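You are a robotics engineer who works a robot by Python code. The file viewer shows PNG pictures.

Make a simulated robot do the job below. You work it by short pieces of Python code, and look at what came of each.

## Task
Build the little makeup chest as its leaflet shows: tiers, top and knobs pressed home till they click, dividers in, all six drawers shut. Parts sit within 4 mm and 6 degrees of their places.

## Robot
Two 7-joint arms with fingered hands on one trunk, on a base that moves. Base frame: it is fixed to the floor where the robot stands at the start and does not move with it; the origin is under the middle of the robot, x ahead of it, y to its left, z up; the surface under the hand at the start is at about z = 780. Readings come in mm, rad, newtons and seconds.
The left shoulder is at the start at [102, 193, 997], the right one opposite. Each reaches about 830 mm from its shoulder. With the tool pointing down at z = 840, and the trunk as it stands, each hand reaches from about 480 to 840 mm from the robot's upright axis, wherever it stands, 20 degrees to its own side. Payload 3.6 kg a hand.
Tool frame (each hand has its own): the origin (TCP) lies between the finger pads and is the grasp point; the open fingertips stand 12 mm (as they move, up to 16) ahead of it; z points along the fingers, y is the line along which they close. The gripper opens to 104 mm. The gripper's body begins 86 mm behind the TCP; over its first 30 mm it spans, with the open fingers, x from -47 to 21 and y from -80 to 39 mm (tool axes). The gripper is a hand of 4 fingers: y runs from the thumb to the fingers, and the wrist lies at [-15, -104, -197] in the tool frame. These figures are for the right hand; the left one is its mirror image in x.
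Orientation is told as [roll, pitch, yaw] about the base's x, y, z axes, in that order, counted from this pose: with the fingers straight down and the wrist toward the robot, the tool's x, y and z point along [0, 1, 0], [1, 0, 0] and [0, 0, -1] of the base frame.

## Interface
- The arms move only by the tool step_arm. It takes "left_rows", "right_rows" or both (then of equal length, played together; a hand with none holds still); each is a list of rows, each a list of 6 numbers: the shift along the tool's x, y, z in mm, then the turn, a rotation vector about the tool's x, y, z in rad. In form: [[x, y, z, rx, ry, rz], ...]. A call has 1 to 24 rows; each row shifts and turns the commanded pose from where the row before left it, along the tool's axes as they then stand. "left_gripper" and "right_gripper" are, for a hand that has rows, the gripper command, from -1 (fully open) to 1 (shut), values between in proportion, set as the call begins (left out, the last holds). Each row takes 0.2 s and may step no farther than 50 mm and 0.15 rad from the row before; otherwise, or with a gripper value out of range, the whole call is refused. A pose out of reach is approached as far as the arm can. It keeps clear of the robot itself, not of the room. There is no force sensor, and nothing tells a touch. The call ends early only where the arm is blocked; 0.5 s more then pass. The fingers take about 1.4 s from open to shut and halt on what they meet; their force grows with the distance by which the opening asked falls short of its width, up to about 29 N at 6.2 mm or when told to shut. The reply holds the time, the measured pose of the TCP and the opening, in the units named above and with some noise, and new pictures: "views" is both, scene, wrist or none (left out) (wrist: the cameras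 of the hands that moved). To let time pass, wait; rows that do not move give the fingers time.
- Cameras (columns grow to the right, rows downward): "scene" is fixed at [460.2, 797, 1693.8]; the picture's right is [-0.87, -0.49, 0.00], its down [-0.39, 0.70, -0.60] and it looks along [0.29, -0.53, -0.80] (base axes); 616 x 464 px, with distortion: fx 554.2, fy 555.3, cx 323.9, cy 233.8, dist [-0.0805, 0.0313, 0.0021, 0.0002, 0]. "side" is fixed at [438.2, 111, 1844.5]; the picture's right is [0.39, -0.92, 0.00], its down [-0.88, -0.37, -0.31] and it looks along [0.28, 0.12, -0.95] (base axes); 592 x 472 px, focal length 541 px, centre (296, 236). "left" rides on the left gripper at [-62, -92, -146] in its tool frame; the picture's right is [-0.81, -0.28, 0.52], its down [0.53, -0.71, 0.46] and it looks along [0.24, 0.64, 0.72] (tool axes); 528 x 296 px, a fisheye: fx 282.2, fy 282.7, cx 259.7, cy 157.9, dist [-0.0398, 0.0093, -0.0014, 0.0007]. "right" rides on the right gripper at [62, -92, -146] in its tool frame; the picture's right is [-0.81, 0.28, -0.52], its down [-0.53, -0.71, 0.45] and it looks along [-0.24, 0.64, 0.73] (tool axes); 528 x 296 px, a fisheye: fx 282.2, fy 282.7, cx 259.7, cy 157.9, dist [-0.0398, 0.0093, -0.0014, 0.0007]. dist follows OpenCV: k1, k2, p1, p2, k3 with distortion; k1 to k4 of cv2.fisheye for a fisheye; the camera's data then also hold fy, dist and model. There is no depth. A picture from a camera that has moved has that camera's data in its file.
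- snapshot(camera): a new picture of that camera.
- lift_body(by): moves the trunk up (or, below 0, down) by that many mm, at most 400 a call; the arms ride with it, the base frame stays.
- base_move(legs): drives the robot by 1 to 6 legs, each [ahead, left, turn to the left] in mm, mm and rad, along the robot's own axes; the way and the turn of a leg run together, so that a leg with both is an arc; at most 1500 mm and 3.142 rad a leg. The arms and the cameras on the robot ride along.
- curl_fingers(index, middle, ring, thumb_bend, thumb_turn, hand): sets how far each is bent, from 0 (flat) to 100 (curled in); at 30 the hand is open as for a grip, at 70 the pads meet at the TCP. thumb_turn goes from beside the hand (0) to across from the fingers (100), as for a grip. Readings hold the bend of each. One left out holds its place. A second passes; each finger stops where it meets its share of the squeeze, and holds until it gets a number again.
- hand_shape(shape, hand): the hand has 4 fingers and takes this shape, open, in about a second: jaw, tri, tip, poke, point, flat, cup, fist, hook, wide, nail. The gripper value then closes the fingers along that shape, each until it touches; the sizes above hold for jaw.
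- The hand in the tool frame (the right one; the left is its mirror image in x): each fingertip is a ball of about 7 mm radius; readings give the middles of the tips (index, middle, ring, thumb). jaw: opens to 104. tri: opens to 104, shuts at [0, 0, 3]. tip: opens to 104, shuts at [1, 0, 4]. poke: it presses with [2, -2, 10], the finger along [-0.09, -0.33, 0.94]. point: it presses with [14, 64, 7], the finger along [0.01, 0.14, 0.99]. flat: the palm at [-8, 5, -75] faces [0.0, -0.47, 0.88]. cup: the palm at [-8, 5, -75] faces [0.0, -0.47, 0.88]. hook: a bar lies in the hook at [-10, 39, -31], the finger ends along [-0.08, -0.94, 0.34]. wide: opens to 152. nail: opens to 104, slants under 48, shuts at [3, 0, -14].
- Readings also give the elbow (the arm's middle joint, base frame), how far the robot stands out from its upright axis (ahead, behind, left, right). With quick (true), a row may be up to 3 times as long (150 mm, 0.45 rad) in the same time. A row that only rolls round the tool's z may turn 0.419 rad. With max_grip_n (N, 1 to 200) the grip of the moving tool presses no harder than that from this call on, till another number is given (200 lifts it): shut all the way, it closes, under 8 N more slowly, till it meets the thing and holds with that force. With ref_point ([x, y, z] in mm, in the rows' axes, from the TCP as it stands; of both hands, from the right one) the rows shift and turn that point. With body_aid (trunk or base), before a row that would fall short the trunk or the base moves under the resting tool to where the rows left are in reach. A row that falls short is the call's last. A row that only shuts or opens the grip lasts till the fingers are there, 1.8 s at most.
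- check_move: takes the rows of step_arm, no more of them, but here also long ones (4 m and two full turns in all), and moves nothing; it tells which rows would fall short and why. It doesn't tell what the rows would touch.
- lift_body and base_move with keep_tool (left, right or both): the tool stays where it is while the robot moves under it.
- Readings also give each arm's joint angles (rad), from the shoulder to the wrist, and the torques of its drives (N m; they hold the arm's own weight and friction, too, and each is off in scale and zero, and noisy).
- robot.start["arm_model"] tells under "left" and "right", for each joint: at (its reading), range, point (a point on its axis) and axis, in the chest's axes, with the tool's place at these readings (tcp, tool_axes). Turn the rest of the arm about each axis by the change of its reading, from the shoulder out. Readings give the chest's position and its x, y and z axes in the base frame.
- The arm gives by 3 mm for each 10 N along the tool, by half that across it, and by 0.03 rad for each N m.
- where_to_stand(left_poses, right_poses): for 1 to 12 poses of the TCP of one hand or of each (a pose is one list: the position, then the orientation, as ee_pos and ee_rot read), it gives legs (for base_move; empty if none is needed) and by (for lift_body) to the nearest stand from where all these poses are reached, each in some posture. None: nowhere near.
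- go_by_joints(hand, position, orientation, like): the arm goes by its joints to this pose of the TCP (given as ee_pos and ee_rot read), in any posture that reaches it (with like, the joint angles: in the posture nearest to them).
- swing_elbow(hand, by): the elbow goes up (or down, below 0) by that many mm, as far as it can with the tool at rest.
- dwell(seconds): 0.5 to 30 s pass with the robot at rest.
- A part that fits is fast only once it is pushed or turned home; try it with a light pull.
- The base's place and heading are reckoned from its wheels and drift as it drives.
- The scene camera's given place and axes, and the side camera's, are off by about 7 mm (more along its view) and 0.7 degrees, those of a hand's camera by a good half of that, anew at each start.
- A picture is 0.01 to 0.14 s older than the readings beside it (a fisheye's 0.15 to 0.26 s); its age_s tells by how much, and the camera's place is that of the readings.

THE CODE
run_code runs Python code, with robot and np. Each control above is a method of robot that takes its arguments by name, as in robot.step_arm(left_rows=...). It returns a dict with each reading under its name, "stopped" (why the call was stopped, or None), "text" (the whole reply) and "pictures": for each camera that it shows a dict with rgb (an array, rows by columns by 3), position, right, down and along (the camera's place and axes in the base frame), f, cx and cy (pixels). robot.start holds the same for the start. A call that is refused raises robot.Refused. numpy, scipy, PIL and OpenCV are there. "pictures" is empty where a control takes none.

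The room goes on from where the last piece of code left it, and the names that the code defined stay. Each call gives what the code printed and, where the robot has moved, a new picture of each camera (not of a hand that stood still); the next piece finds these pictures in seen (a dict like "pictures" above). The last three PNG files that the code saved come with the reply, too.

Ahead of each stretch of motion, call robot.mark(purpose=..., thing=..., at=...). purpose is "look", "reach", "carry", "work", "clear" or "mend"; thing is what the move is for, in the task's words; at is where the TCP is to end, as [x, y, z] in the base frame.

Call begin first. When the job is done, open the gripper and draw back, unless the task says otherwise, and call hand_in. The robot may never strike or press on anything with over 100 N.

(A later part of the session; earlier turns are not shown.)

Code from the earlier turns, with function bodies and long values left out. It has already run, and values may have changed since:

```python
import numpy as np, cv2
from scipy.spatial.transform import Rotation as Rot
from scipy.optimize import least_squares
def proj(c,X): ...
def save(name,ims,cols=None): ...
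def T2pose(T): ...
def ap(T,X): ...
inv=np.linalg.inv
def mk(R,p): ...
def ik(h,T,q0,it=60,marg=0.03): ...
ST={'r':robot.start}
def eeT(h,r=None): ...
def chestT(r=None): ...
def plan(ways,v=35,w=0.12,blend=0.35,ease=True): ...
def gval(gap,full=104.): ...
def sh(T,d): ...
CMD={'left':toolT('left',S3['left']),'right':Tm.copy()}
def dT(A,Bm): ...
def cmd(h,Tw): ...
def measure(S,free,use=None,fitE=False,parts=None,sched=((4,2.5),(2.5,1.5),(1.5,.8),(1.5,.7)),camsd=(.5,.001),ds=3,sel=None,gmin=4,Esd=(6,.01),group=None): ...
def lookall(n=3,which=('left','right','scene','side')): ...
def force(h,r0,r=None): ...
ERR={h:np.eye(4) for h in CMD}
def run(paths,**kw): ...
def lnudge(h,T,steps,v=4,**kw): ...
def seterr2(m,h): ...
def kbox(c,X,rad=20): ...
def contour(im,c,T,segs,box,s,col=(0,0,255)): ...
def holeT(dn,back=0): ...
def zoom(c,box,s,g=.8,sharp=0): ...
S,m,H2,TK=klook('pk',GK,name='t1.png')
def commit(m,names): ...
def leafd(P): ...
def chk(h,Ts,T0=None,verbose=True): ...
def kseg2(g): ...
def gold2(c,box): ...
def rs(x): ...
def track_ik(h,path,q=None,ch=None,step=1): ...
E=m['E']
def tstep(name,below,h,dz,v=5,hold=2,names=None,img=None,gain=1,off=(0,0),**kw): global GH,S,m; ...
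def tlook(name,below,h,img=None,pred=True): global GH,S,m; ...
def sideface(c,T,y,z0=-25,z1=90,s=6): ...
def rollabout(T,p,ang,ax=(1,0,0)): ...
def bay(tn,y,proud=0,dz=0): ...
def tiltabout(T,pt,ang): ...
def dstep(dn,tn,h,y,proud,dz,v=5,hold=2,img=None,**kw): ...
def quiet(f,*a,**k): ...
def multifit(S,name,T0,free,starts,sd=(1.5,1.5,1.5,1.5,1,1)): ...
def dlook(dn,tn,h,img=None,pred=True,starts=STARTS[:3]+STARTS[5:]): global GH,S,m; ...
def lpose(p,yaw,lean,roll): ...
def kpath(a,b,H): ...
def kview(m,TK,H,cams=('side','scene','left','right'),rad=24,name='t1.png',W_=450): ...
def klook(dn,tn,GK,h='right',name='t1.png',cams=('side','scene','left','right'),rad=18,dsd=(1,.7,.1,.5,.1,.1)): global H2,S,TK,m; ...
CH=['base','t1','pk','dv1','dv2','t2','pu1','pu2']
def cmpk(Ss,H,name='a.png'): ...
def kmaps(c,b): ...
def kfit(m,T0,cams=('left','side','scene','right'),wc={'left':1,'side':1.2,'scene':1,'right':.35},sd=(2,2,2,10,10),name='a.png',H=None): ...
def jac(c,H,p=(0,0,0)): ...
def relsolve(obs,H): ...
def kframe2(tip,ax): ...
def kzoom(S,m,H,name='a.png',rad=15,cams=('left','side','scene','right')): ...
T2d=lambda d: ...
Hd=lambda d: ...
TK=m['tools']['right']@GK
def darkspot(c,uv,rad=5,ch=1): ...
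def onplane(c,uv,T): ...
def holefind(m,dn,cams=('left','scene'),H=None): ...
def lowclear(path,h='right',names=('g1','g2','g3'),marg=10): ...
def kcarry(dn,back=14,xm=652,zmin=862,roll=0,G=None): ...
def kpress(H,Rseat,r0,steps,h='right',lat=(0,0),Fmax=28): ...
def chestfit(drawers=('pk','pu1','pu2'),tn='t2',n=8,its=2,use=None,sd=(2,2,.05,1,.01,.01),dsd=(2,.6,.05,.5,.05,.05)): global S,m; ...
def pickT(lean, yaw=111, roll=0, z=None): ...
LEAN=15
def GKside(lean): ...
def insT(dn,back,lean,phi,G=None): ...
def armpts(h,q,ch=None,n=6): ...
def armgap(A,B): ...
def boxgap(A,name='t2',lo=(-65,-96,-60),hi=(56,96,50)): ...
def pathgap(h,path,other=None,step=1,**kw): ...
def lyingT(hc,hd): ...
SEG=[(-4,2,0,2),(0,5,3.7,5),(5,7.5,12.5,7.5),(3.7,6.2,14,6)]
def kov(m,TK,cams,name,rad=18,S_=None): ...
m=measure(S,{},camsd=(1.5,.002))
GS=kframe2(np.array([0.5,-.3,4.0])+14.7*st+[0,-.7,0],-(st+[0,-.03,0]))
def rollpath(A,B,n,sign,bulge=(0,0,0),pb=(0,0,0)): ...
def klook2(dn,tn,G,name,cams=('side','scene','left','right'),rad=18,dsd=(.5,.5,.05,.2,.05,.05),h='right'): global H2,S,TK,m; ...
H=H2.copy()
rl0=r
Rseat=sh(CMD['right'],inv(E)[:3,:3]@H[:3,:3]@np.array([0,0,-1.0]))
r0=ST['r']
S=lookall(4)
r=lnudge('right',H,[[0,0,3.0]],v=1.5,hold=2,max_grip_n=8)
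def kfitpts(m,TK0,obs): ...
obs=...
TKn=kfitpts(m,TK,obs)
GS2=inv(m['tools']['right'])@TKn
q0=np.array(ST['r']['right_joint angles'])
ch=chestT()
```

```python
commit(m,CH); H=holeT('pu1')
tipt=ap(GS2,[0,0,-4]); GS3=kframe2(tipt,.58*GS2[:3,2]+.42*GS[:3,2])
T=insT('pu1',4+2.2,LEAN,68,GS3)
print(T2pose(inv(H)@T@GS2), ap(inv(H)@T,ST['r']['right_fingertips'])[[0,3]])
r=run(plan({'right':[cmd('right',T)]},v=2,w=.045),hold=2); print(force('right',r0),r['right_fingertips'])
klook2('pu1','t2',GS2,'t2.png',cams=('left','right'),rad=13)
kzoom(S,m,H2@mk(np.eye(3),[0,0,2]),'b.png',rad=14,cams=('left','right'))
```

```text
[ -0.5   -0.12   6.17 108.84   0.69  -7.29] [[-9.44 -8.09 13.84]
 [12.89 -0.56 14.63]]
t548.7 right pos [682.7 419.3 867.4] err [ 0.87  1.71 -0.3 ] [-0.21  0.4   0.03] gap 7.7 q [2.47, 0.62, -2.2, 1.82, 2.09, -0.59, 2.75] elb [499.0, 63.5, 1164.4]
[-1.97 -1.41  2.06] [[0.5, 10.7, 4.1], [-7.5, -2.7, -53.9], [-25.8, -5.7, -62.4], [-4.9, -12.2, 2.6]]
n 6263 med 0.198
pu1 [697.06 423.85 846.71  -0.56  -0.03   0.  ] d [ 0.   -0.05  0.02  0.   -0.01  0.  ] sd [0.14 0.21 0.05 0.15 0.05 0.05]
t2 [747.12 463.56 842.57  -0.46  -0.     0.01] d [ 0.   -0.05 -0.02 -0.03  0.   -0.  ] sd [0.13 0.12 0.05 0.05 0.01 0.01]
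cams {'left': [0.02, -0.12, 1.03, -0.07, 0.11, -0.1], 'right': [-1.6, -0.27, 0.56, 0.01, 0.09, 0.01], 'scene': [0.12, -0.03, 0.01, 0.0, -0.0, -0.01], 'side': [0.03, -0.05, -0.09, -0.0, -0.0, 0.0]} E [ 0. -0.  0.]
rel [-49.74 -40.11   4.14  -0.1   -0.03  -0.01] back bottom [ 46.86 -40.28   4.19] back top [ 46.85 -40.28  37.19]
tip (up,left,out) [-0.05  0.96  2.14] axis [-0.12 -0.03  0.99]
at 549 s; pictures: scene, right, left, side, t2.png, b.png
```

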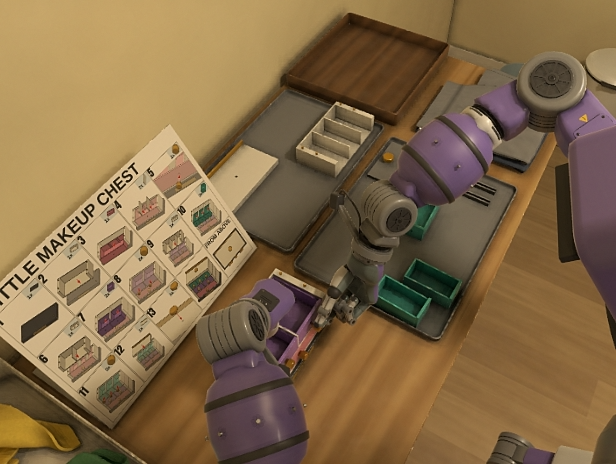

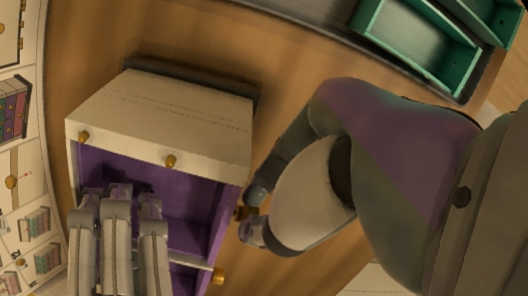

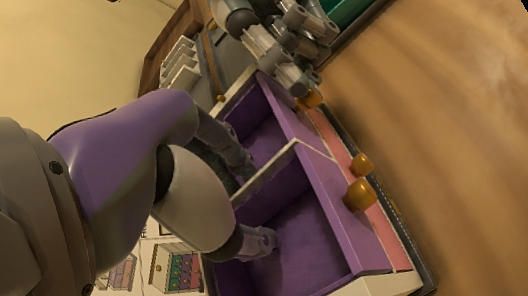

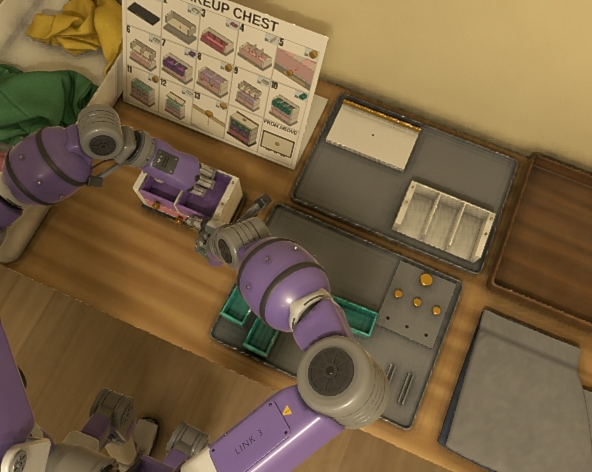

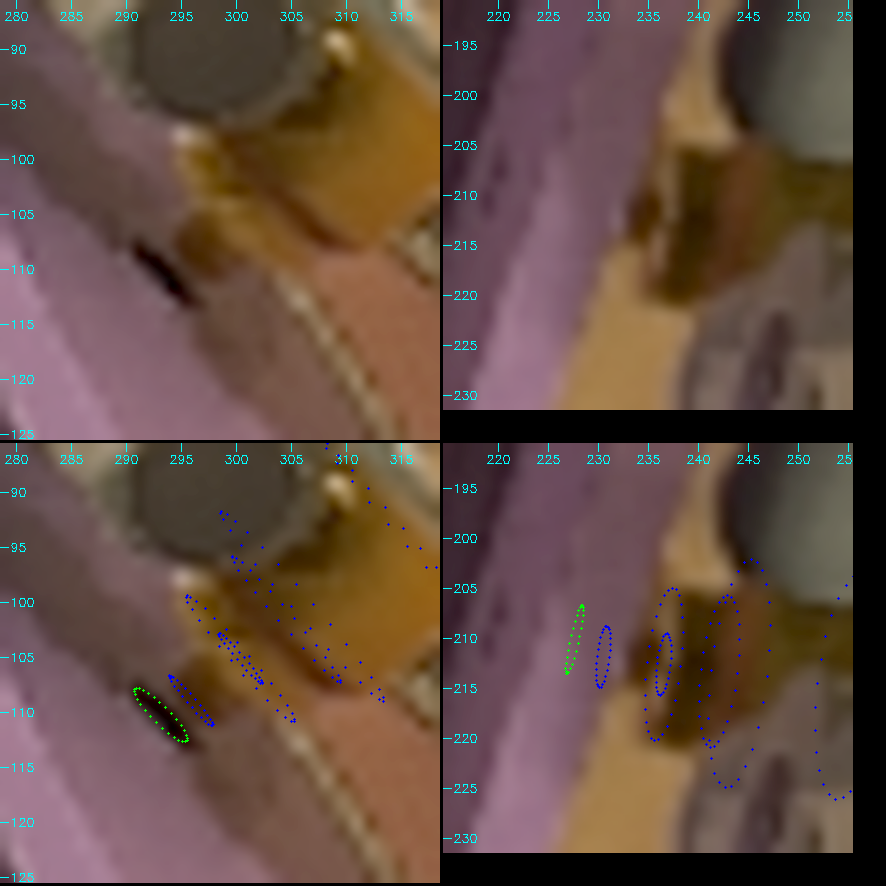

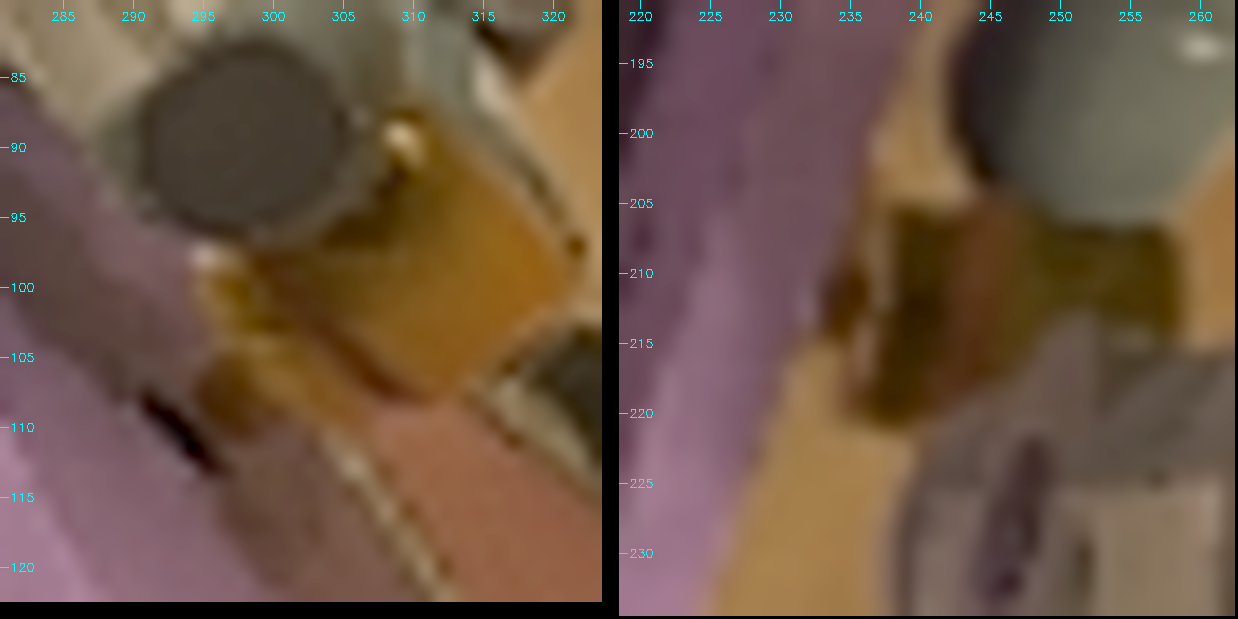

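```python
r0=ST['r']
robot.mark(purpose='work',thing='press the small knob into the right purple drawer again',at=(E@CMD['right'])[:3,3].round().tolist())
r=lnudge('right',H,[[0,-.5,-1.5],[0,-.5,-3.8]],v=1.0,hold=2); print(force('right',r0),r['right_fingertips'])
klook2('pu1','t2',GS2,'t1.png',cams=('left','right'),rad=13)
kzoom(S,m,H2@mk(np.eye(3),[0,0,2]),'a.png',rad=14,cams=('left','right'))
```

```text
t550.4 right pos [687.  418.  867.1] err [ 1.38  0.93 -0.6 ] [-0.24  0.34 -0.13] gap 7.7 q [2.46, 0.62, -2.19, 1.8, 2.1, -0.6, 2.73] elb [498.6, 66.8, 1164.1]
[-0.03 -0.78  0.13] [[0.5, 10.7, 4.1], [-7.5, -2.7, -53.9], [-25.8, -5.7, -62.4], [-5.4, -10.4, 3.2]]
n 6288 med 0.196
pu1 [697.09 423.81 846.7   -0.55  -0.03   0.  ] d [ 0.03 -0.08  0.01  0.01 -0.01  0.  ] sd [0.14 0.22 0.05 0.15 0.05 0.05]
t2 [747.11 463.58 842.58  -0.44  -0.     0.01] d [-0.   -0.02 -0.02 -0.02 -0.   -0.  ] sd [0.12 0.12 0.05 0.05 0.01 0.01]
cams {'left': [0.07, 0.37, 1.25, -0.06, -0.01, -0.14], 'right': [-2.4, 0.27, 1.51, 0.01, 0.09, -0.02], 'scene': [0.1, -0.03, 0.01, 0.0, 0.0, -0.01], 'side': [0.03, -0.05, -0.1, -0.0, -0.0, 0.0]} E [0. 0. 0.]
rel [-49.71 -40.15   4.13  -0.11  -0.03  -0.01] back bottom [ 46.89 -40.33   4.18] back top [ 46.87 -40.33  37.18]
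tip (up,left,out) [ 0.24 -0.33 -1.97] axis [-0.12 -0.03  0.99]
at 550 s; pictures: scene, right, side, t1.png, a.png
```

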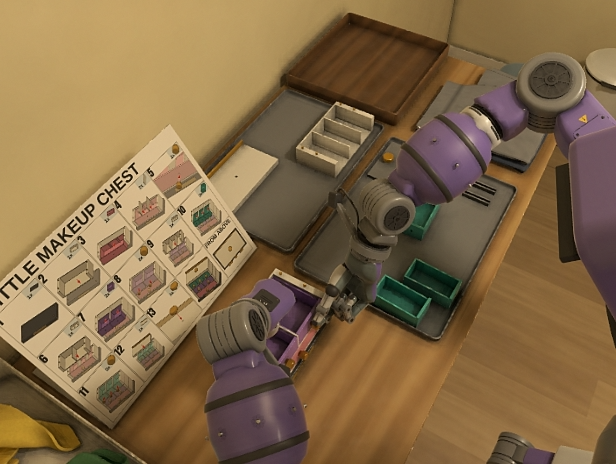

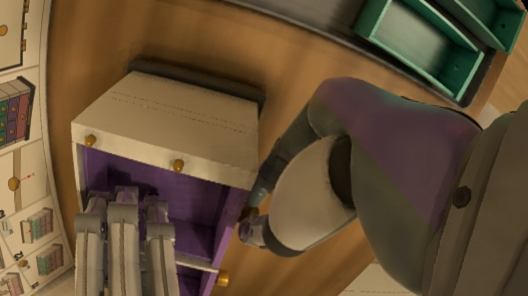

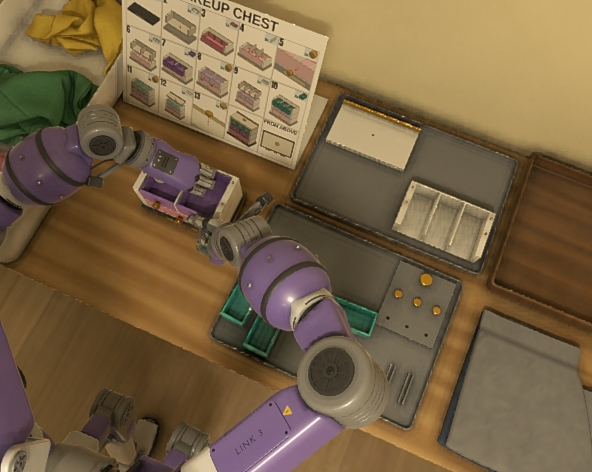

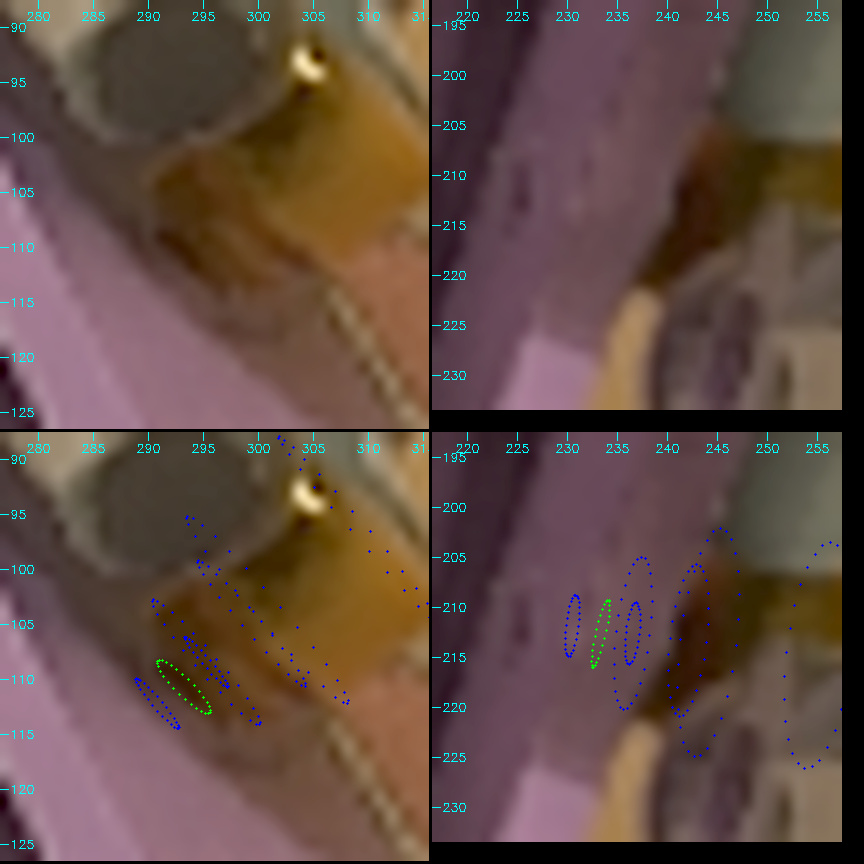

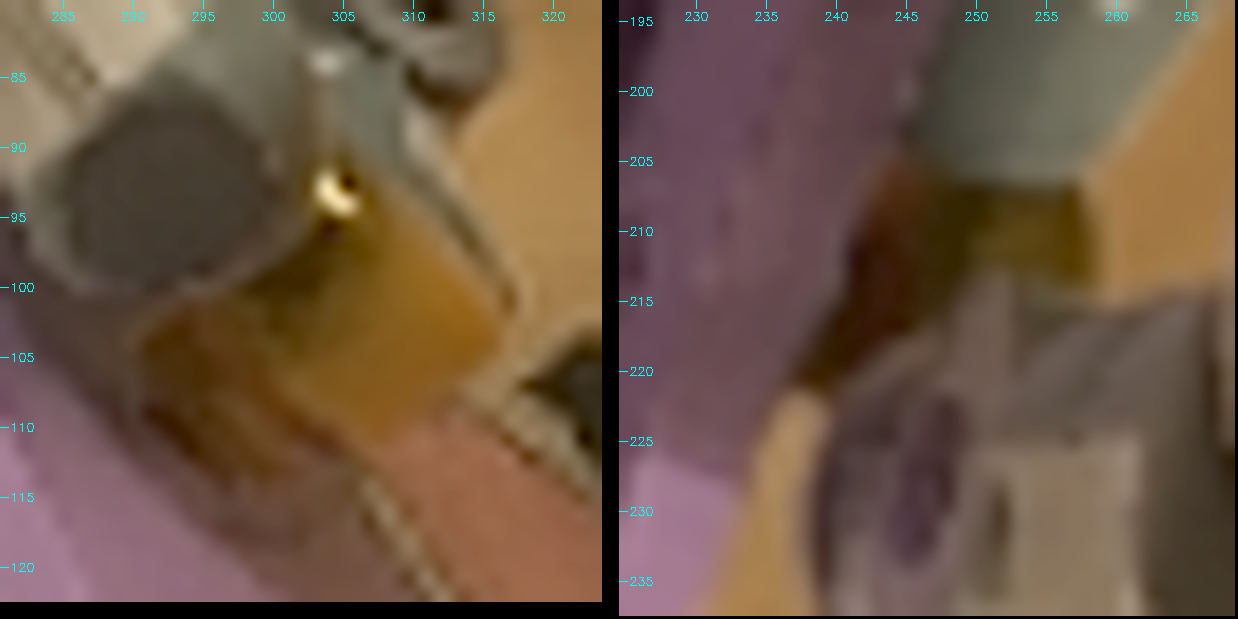

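```python
r=lnudge('right',H,[[.8,.2,-4.6]],v=1.2,hold=2); print(force('right',r0),r['right_fingertips'])
klook2('pu1','t2',GS2,'t2.png',cams=('left','right'),rad=13)
kzoom(S,m,H2@mk(np.eye(3),[0,0,0]),'b.png',rad=16,cams=('left','right','scene','side'))
```

```text
t551.9 right pos [690.9 418.3 868.9] err [0.67 1.05 0.4 ] [-0.18  0.43 -0.04] gap 7.3 q [2.45, 0.62, -2.18, 1.78, 2.11, -0.61, 2.72] elb [498.5, 65.7, 1162.7]
[ 3.45  0.17 -0.66] [[0.5, 10.7, 4.1], [-7.5, -2.7, -53.9], [-25.8, -5.7, -62.4], [-5.3, -10.2, 1.9]]
n 6280 med 0.195
pu1 [697.05 423.75 846.7   -0.58  -0.02   0.  ] d [-0.   -0.14  0.01 -0.02 -0.01  0.  ] sd [0.14 0.21 0.05 0.15 0.05 0.05]
t2 [747.13 463.53 842.58  -0.43  -0.     0.01] d [ 0.02 -0.08 -0.02 -0.   -0.   -0.  ] sd [0.12 0.12 0.05 0.05 0.01 0.01]
cams {'left': [0.31, -0.05, 1.02, -0.02, 0.03, -0.11], 'right': [-2.73, 1.14, 0.66, -0.07, 0.14, -0.02], 'scene': [0.11, -0.05, 0.01, 0.0, 0.0, -0.01], 'side': [0.02, -0.04, -0.06, -0.0, -0.0, 0.0]} E [0. 0. 0.]
rel [-49.78 -40.15   4.13  -0.15  -0.02  -0.  ] back bottom [ 46.82 -40.41   4.17] back top [ 46.81 -40.41  37.17]
tip (up,left,out) [ 0.61 -0.35 -4.87] axis [-0.12 -0.03  0.99]
at 552 s; pictures: scene, right, side, t2.png, b.png
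```

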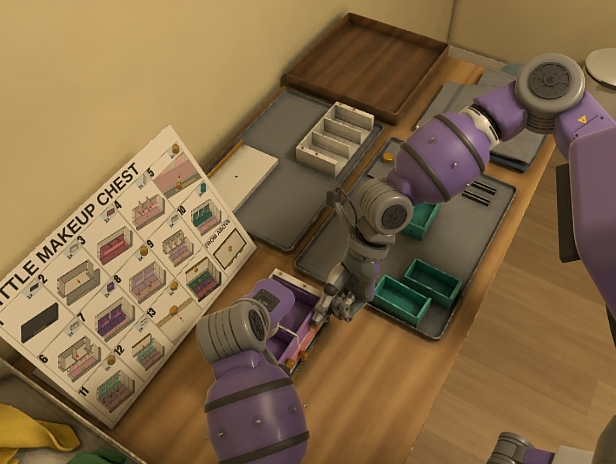

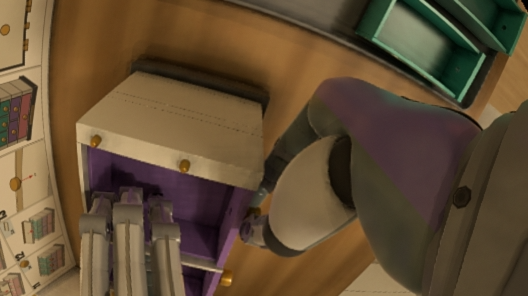

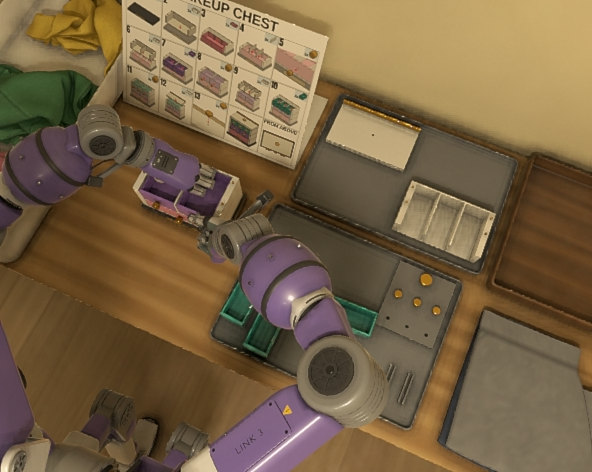

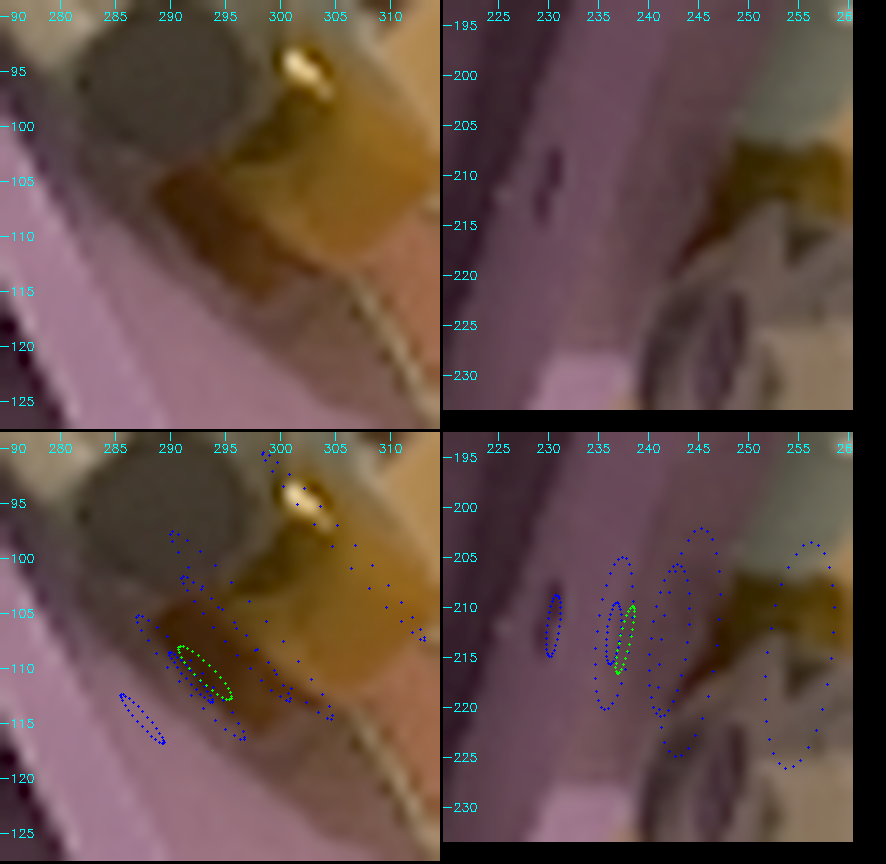

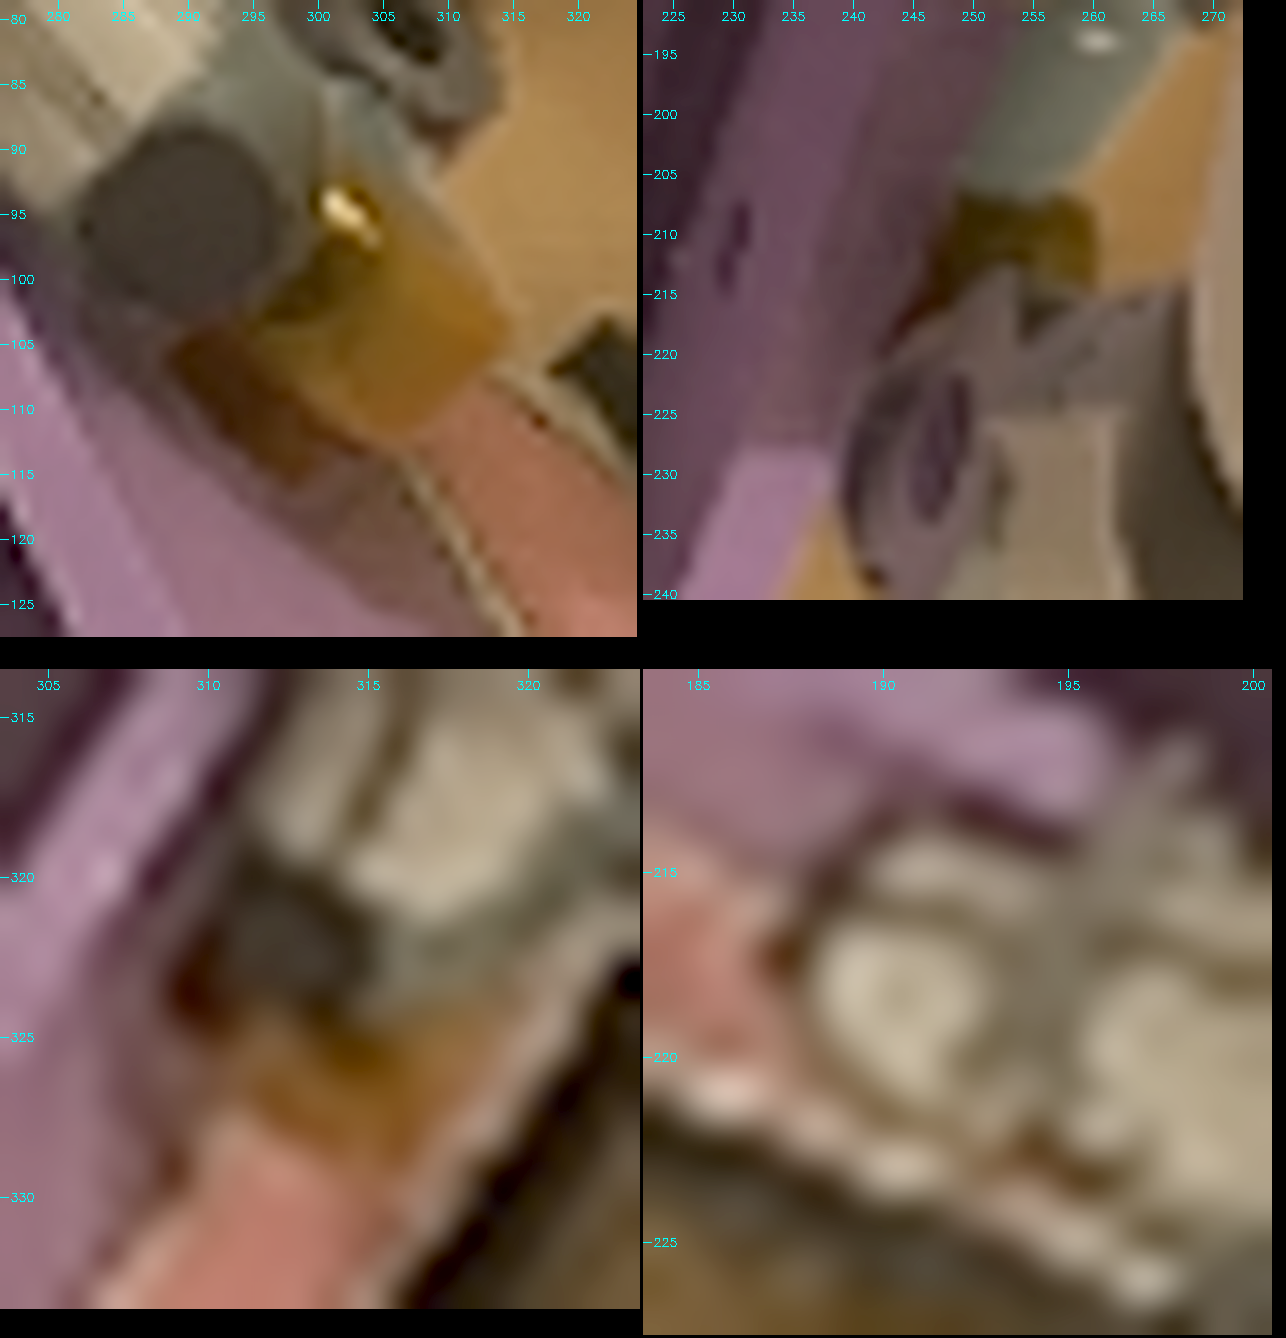

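```python
seterr2(m,'right')
r=run({'right':[CMD['right']]*3},grip={'right':gval(27)},max_grip_n=200); print(force('right',r0),r['right_fingertips'])
S=lookall(4); kzoom(S,m,H,'a.png',rad=22,cams=('left','right'))
IT=np.array(r['right_fingertips'][0]); cur=E@CMD['right']@ERR['right']; print('index in hole frame',ap(inv(H)@cur,IT),'thumb',ap(inv(H)@cur,r['right_fingertips'][3]))
```

```text
t553.8 right pos [689.  417.6 868.5] err [-1.23  0.35  0.  ] [-0.34  0.4   0.38] gap 29.0 q [2.45, 0.62, -2.19, 1.79, 2.1, -0.61, 2.72] elb [501.5, 64.4, 1163.0]
[ 7.25 -0.48  1.  ] [[1.7, 21.1, 4.7], [-9.2, -3.4, -48.3], [-24.5, -6.5, -56.5], [-2.4, -22.2, 2.7]]
index in hole frame [-18.75 -11.68   7.72] thumb [22.49  1.48  3.03]
at 554 s; pictures: scene, right, side, a.png
```

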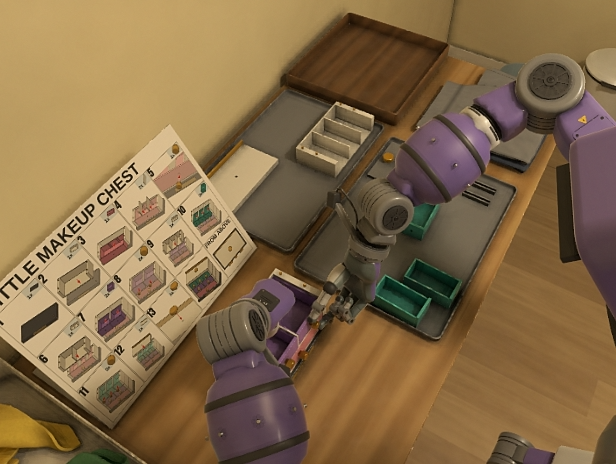

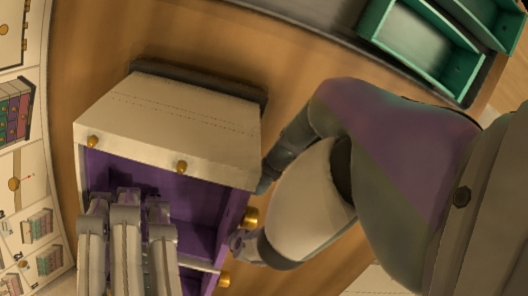

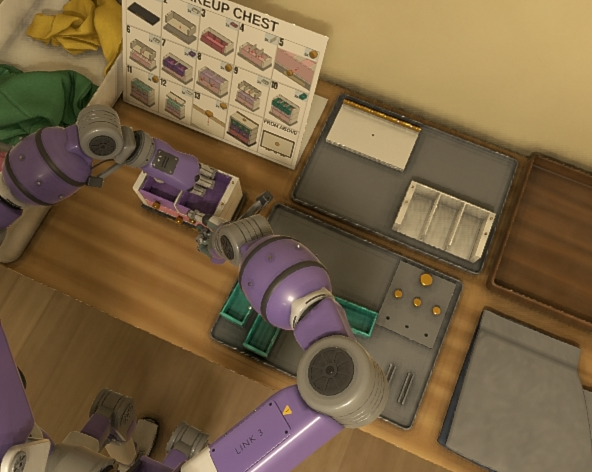

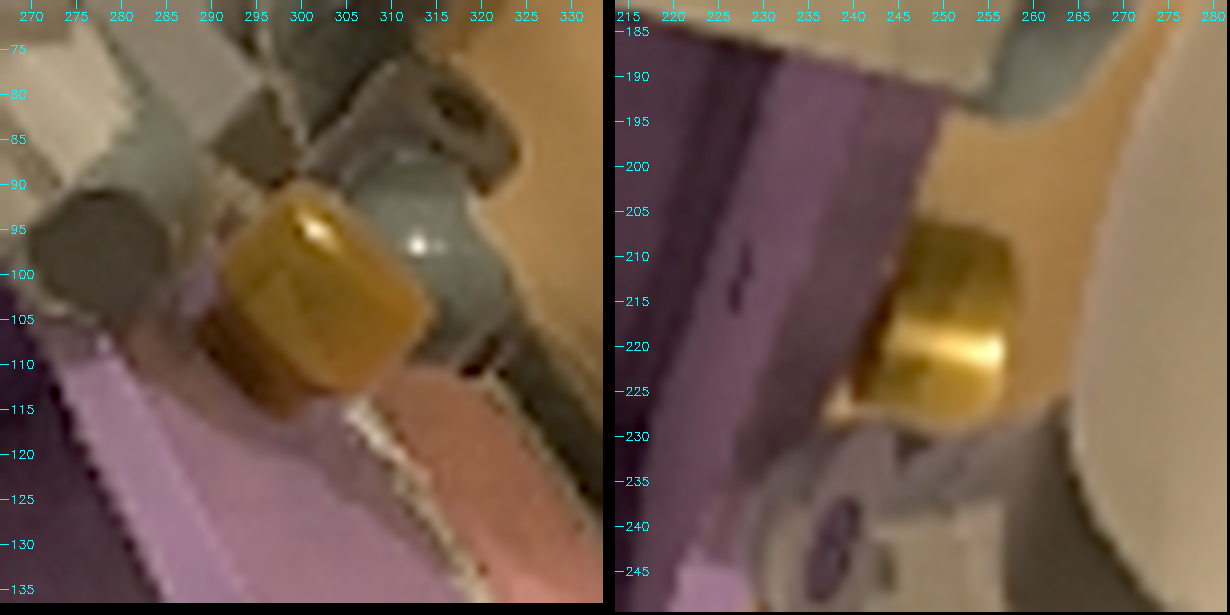

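```python
IT=np.array([1.0,21.0,4.4])
cur=E@CMD['right']@ERR['right']; i0=ap(inv(H)@cur,IT); print(i0)
r=lnudge('right',H,[[0,0,22-i0[2]],[-i0[0]*.5,-i0[1]*.5,27-i0[2]],[-i0[0],-i0[1],25-i0[2]]],v=[6,7,5],hold=2); r0=r
S=lookall(6); m=measure(S,{},camsd=(1.5,.002)); print(r['right_fingertips'])
print('index',ap(inv(H)@m['tools']['right'],IT))
ims=[]
for k in('left','right','scene','side'):
    c=m['cams'][k]; b=kbox(c,ap(H,[0,0,15]),22); s_=int(560/(b[2]-b[0])); im=zoom(S[k],b,s_,.7,.5); contour(im,c,H,SEG[1:],b,s_)
    uv=np.ravel(proj(c,ap(m['tools']['right'],IT)[None])); cv2.circle(im,(int((uv[0]-b[0]+.5)*s_),int((uv[1]-b[1]+.5)*s_)),4,(255,0,0),-1); ims.append(im)
save('t1.png',ims,2)
```

```text
[-18.47 -11.71   8.43]
t555.7 right pos [675.2 429.1 886.9] err [ 1.5   0.06 -0.06] [-0.24  0.34 -0.13] gap 29.4 q [2.53, 0.6, -2.22, 1.86, 2.11, -0.58, 2.79] elb [496.4, 69.9, 1184.9]
n 5929 med 0.201
cams {'left': [0.07, -0.26, 1.06, -0.09, 0.1, -0.07], 'right': [-0.56, 0.45, 0.01, 0.02, 0.06, 0.03], 'scene': [0.12, -0.0, -0.01, 0.0, -0.0, -0.02], 'side': [0.02, -0.05, -0.12, -0.0, -0.0, -0.0]} E [ 0. -0.  0.]
[[1.7, 21.1, 4.7], [-9.1, -4.1, -46.5], [-24.5, -6.5, -56.5], [0.6, -22.3, 2.8]]
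index [ 0.31 -0.65 23.82]
at 556 s; pictures: scene, right, side, t1.png
```

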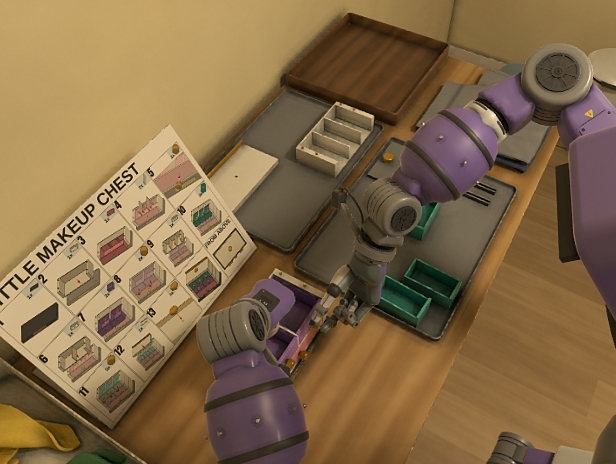

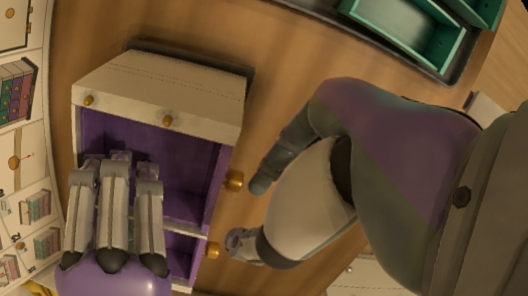

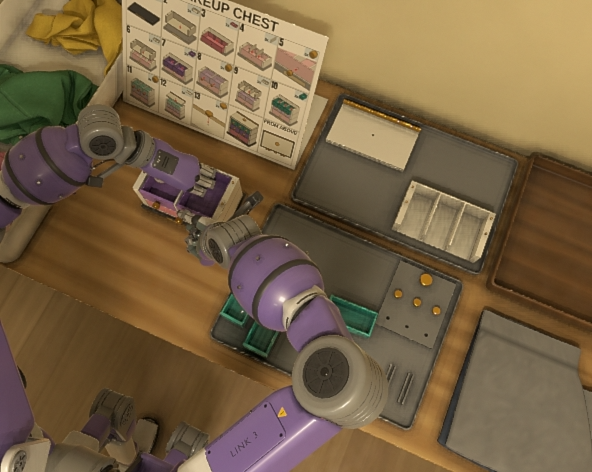

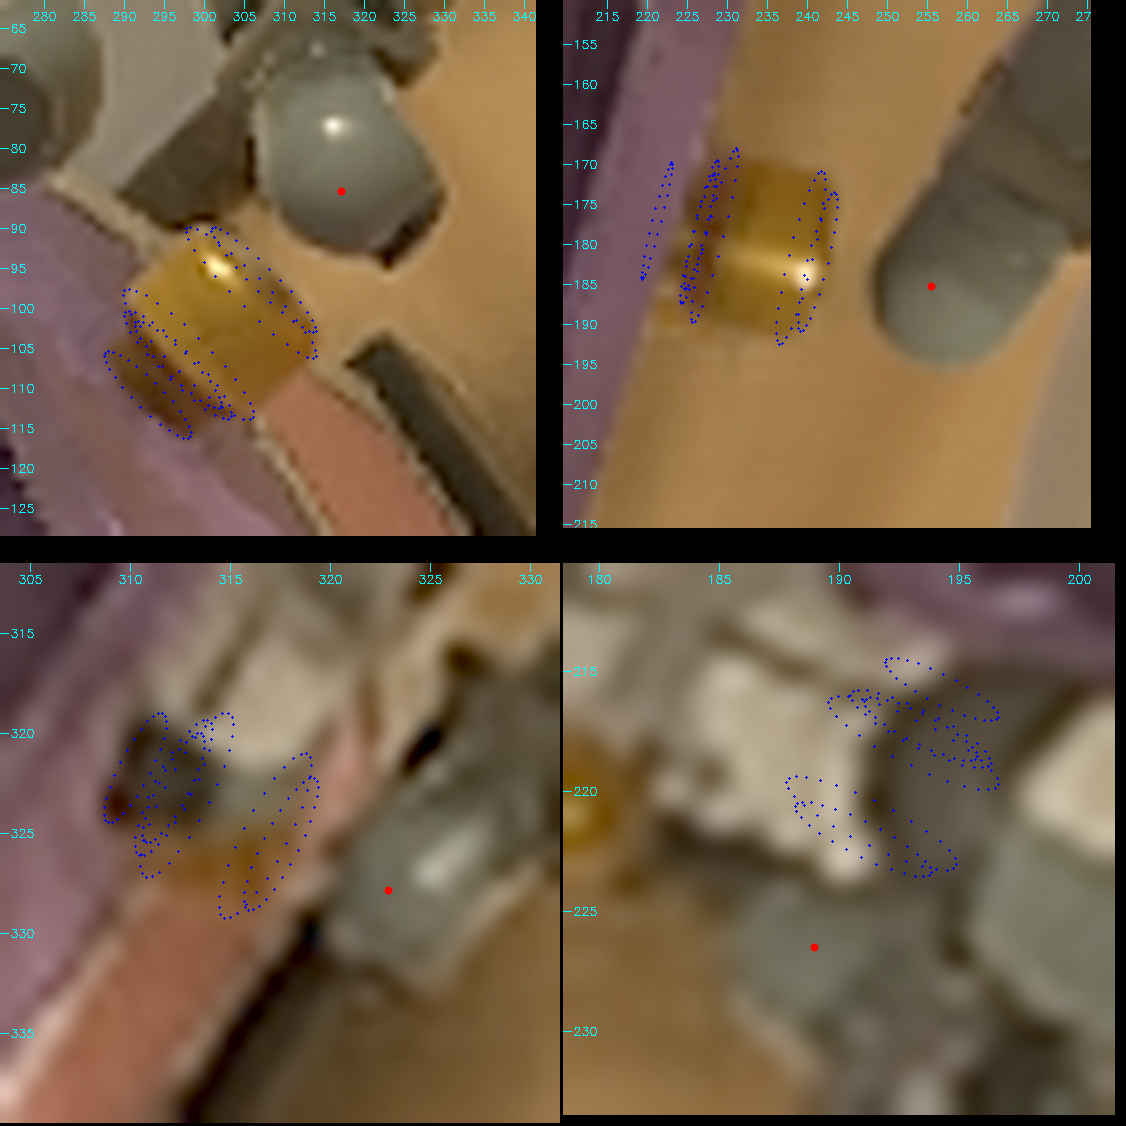

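```python
Rseat=sh(CMD['right'],inv(E)[:3,:3]@H[:3,:3]@np.array([0,1.0,-4.0])); Lseat=CMD['left'].copy()
def press2(H,Rseat,Lseat,r0,rl0,steps,lat=(0,0),Fmax=29,h='right'):
    for a,l,d in steps:
        T=sh(Rseat,inv(E)[:3,:3]@H[:3,:3]@np.array([lat[0]*a,lat[1]*a,-a])); L=sh(Lseat,inv(E)[:3,:3]@H[:3,:3]@np.array([-d,0,l]))
        r=run(plan({'right':[T],'left':[L]},v=2.5,ease=False),hold=0,show=False)
        F=force('right',r0); e=ap(inv(H),(E@eeT('right'))[:3,3])
        print('a',a,'F',F.round(1),'L',force('left',rl0).round(1),'tcp',e.round(1),'gap',r['right_finger_gap'],r['right_fingertips'][0],r['right_fingertips'][3])
        if -F@H[:3,2]>Fmax: break
    return r
r=press2(H,Rseat,Lseat,r0,rl0,((7,0,2),))
S=lookall(3); kzoom(S,m,H@mk(np.eye(3),[0,0,7]),'b.png',rad=22,cams=('left','right'))
```

```text
a 7 F [ 6.2 -0.8 -0.3] L [  1.1  -1.4 -22. ] tcp [20.2  3.  13.9] gap 28.6 [0.0, 20.5, 4.1] [0.4, -21.3, 2.5]
at 557 s; pictures: scene, right, side, b.png
```

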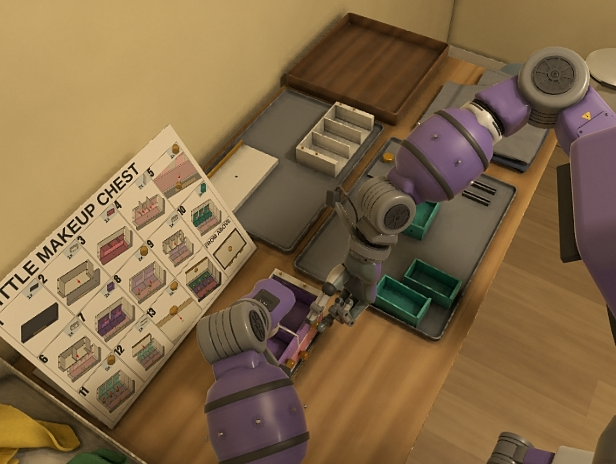

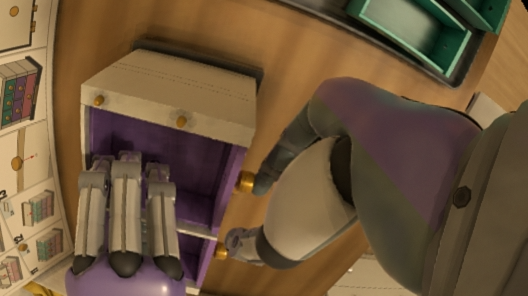

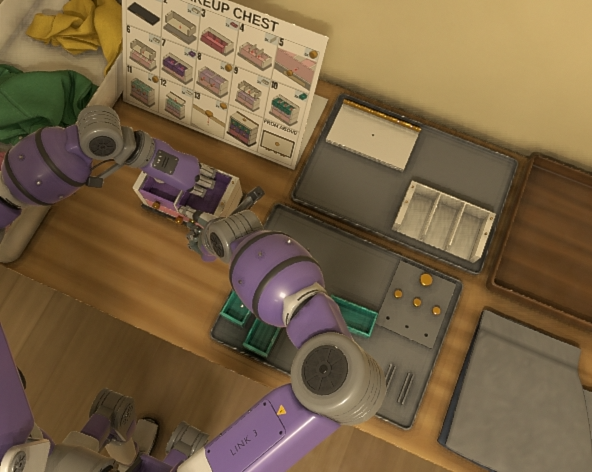

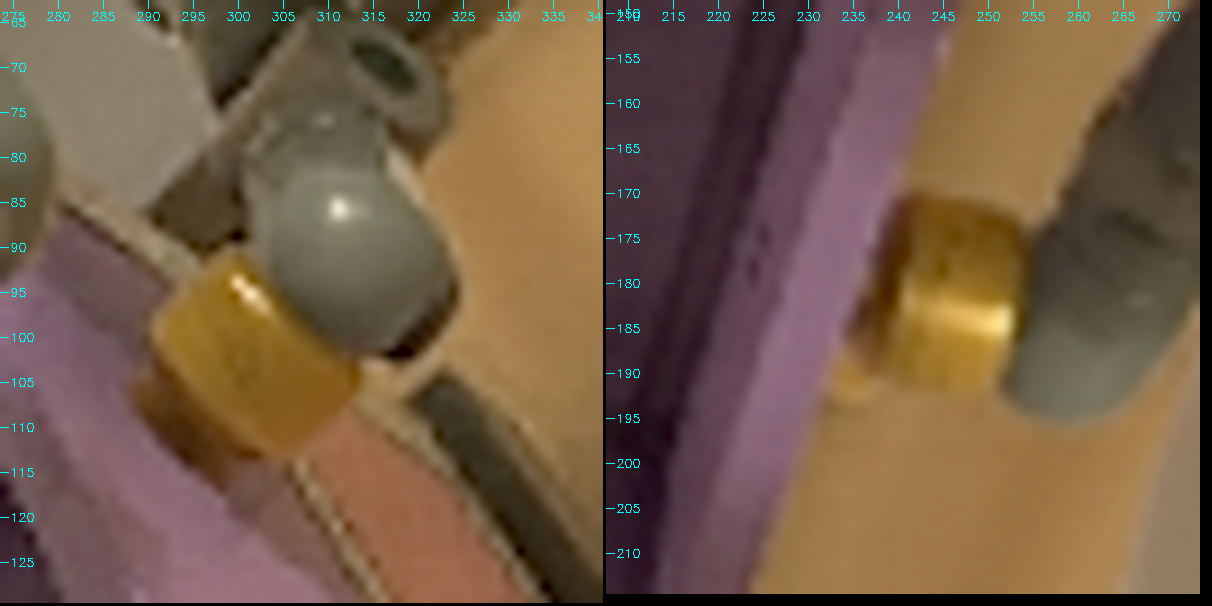

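```python
r=press2(H,Rseat,Lseat,r0,rl0,((13,1,2),(19,2.5,2),(24,4,2),(28,5,2)),Fmax=28,lat=(.06,-.04))
S=lookall(3); kzoom(S,m,H@mk(np.eye(3),[0,0,7]),'a.png',rad=22,cams=('left','right'))
```

```text
a 13 F [15.7 -1.  -0.6] L [ -2.6  -0.7 -20.3] tcp [21.9  2.6 15. ] gap 27.2 [-1.2, 22.2, 3.4] [0.4, -21.3, 2.5]
a 19 F [27.6  0.5 -1.1] L [ -5.2  -0.4 -19.3] tcp [21.7  2.9 11.2] gap 29.2 [-1.2, 22.2, 3.4] [0.4, -21.3, 2.5]
a 24 F [27.8  4.1 -0.4] L [ -5.4   2.5 -19.5] tcp [21.  -0.2  7.8] gap 28.2 [-1.2, 22.2, 3.4] [0.4, -21.3, 2.5]
a 28 F [20.   6.5  2.1] L [ -5.8   4.3 -18.2] tcp [19.6 -1.4 -1.2] gap 26.5 [-0.2, 19.8, 4.4] [0.4, -21.3, 2.5]
at 561 s; pictures: scene, right, left, side, a.png
```

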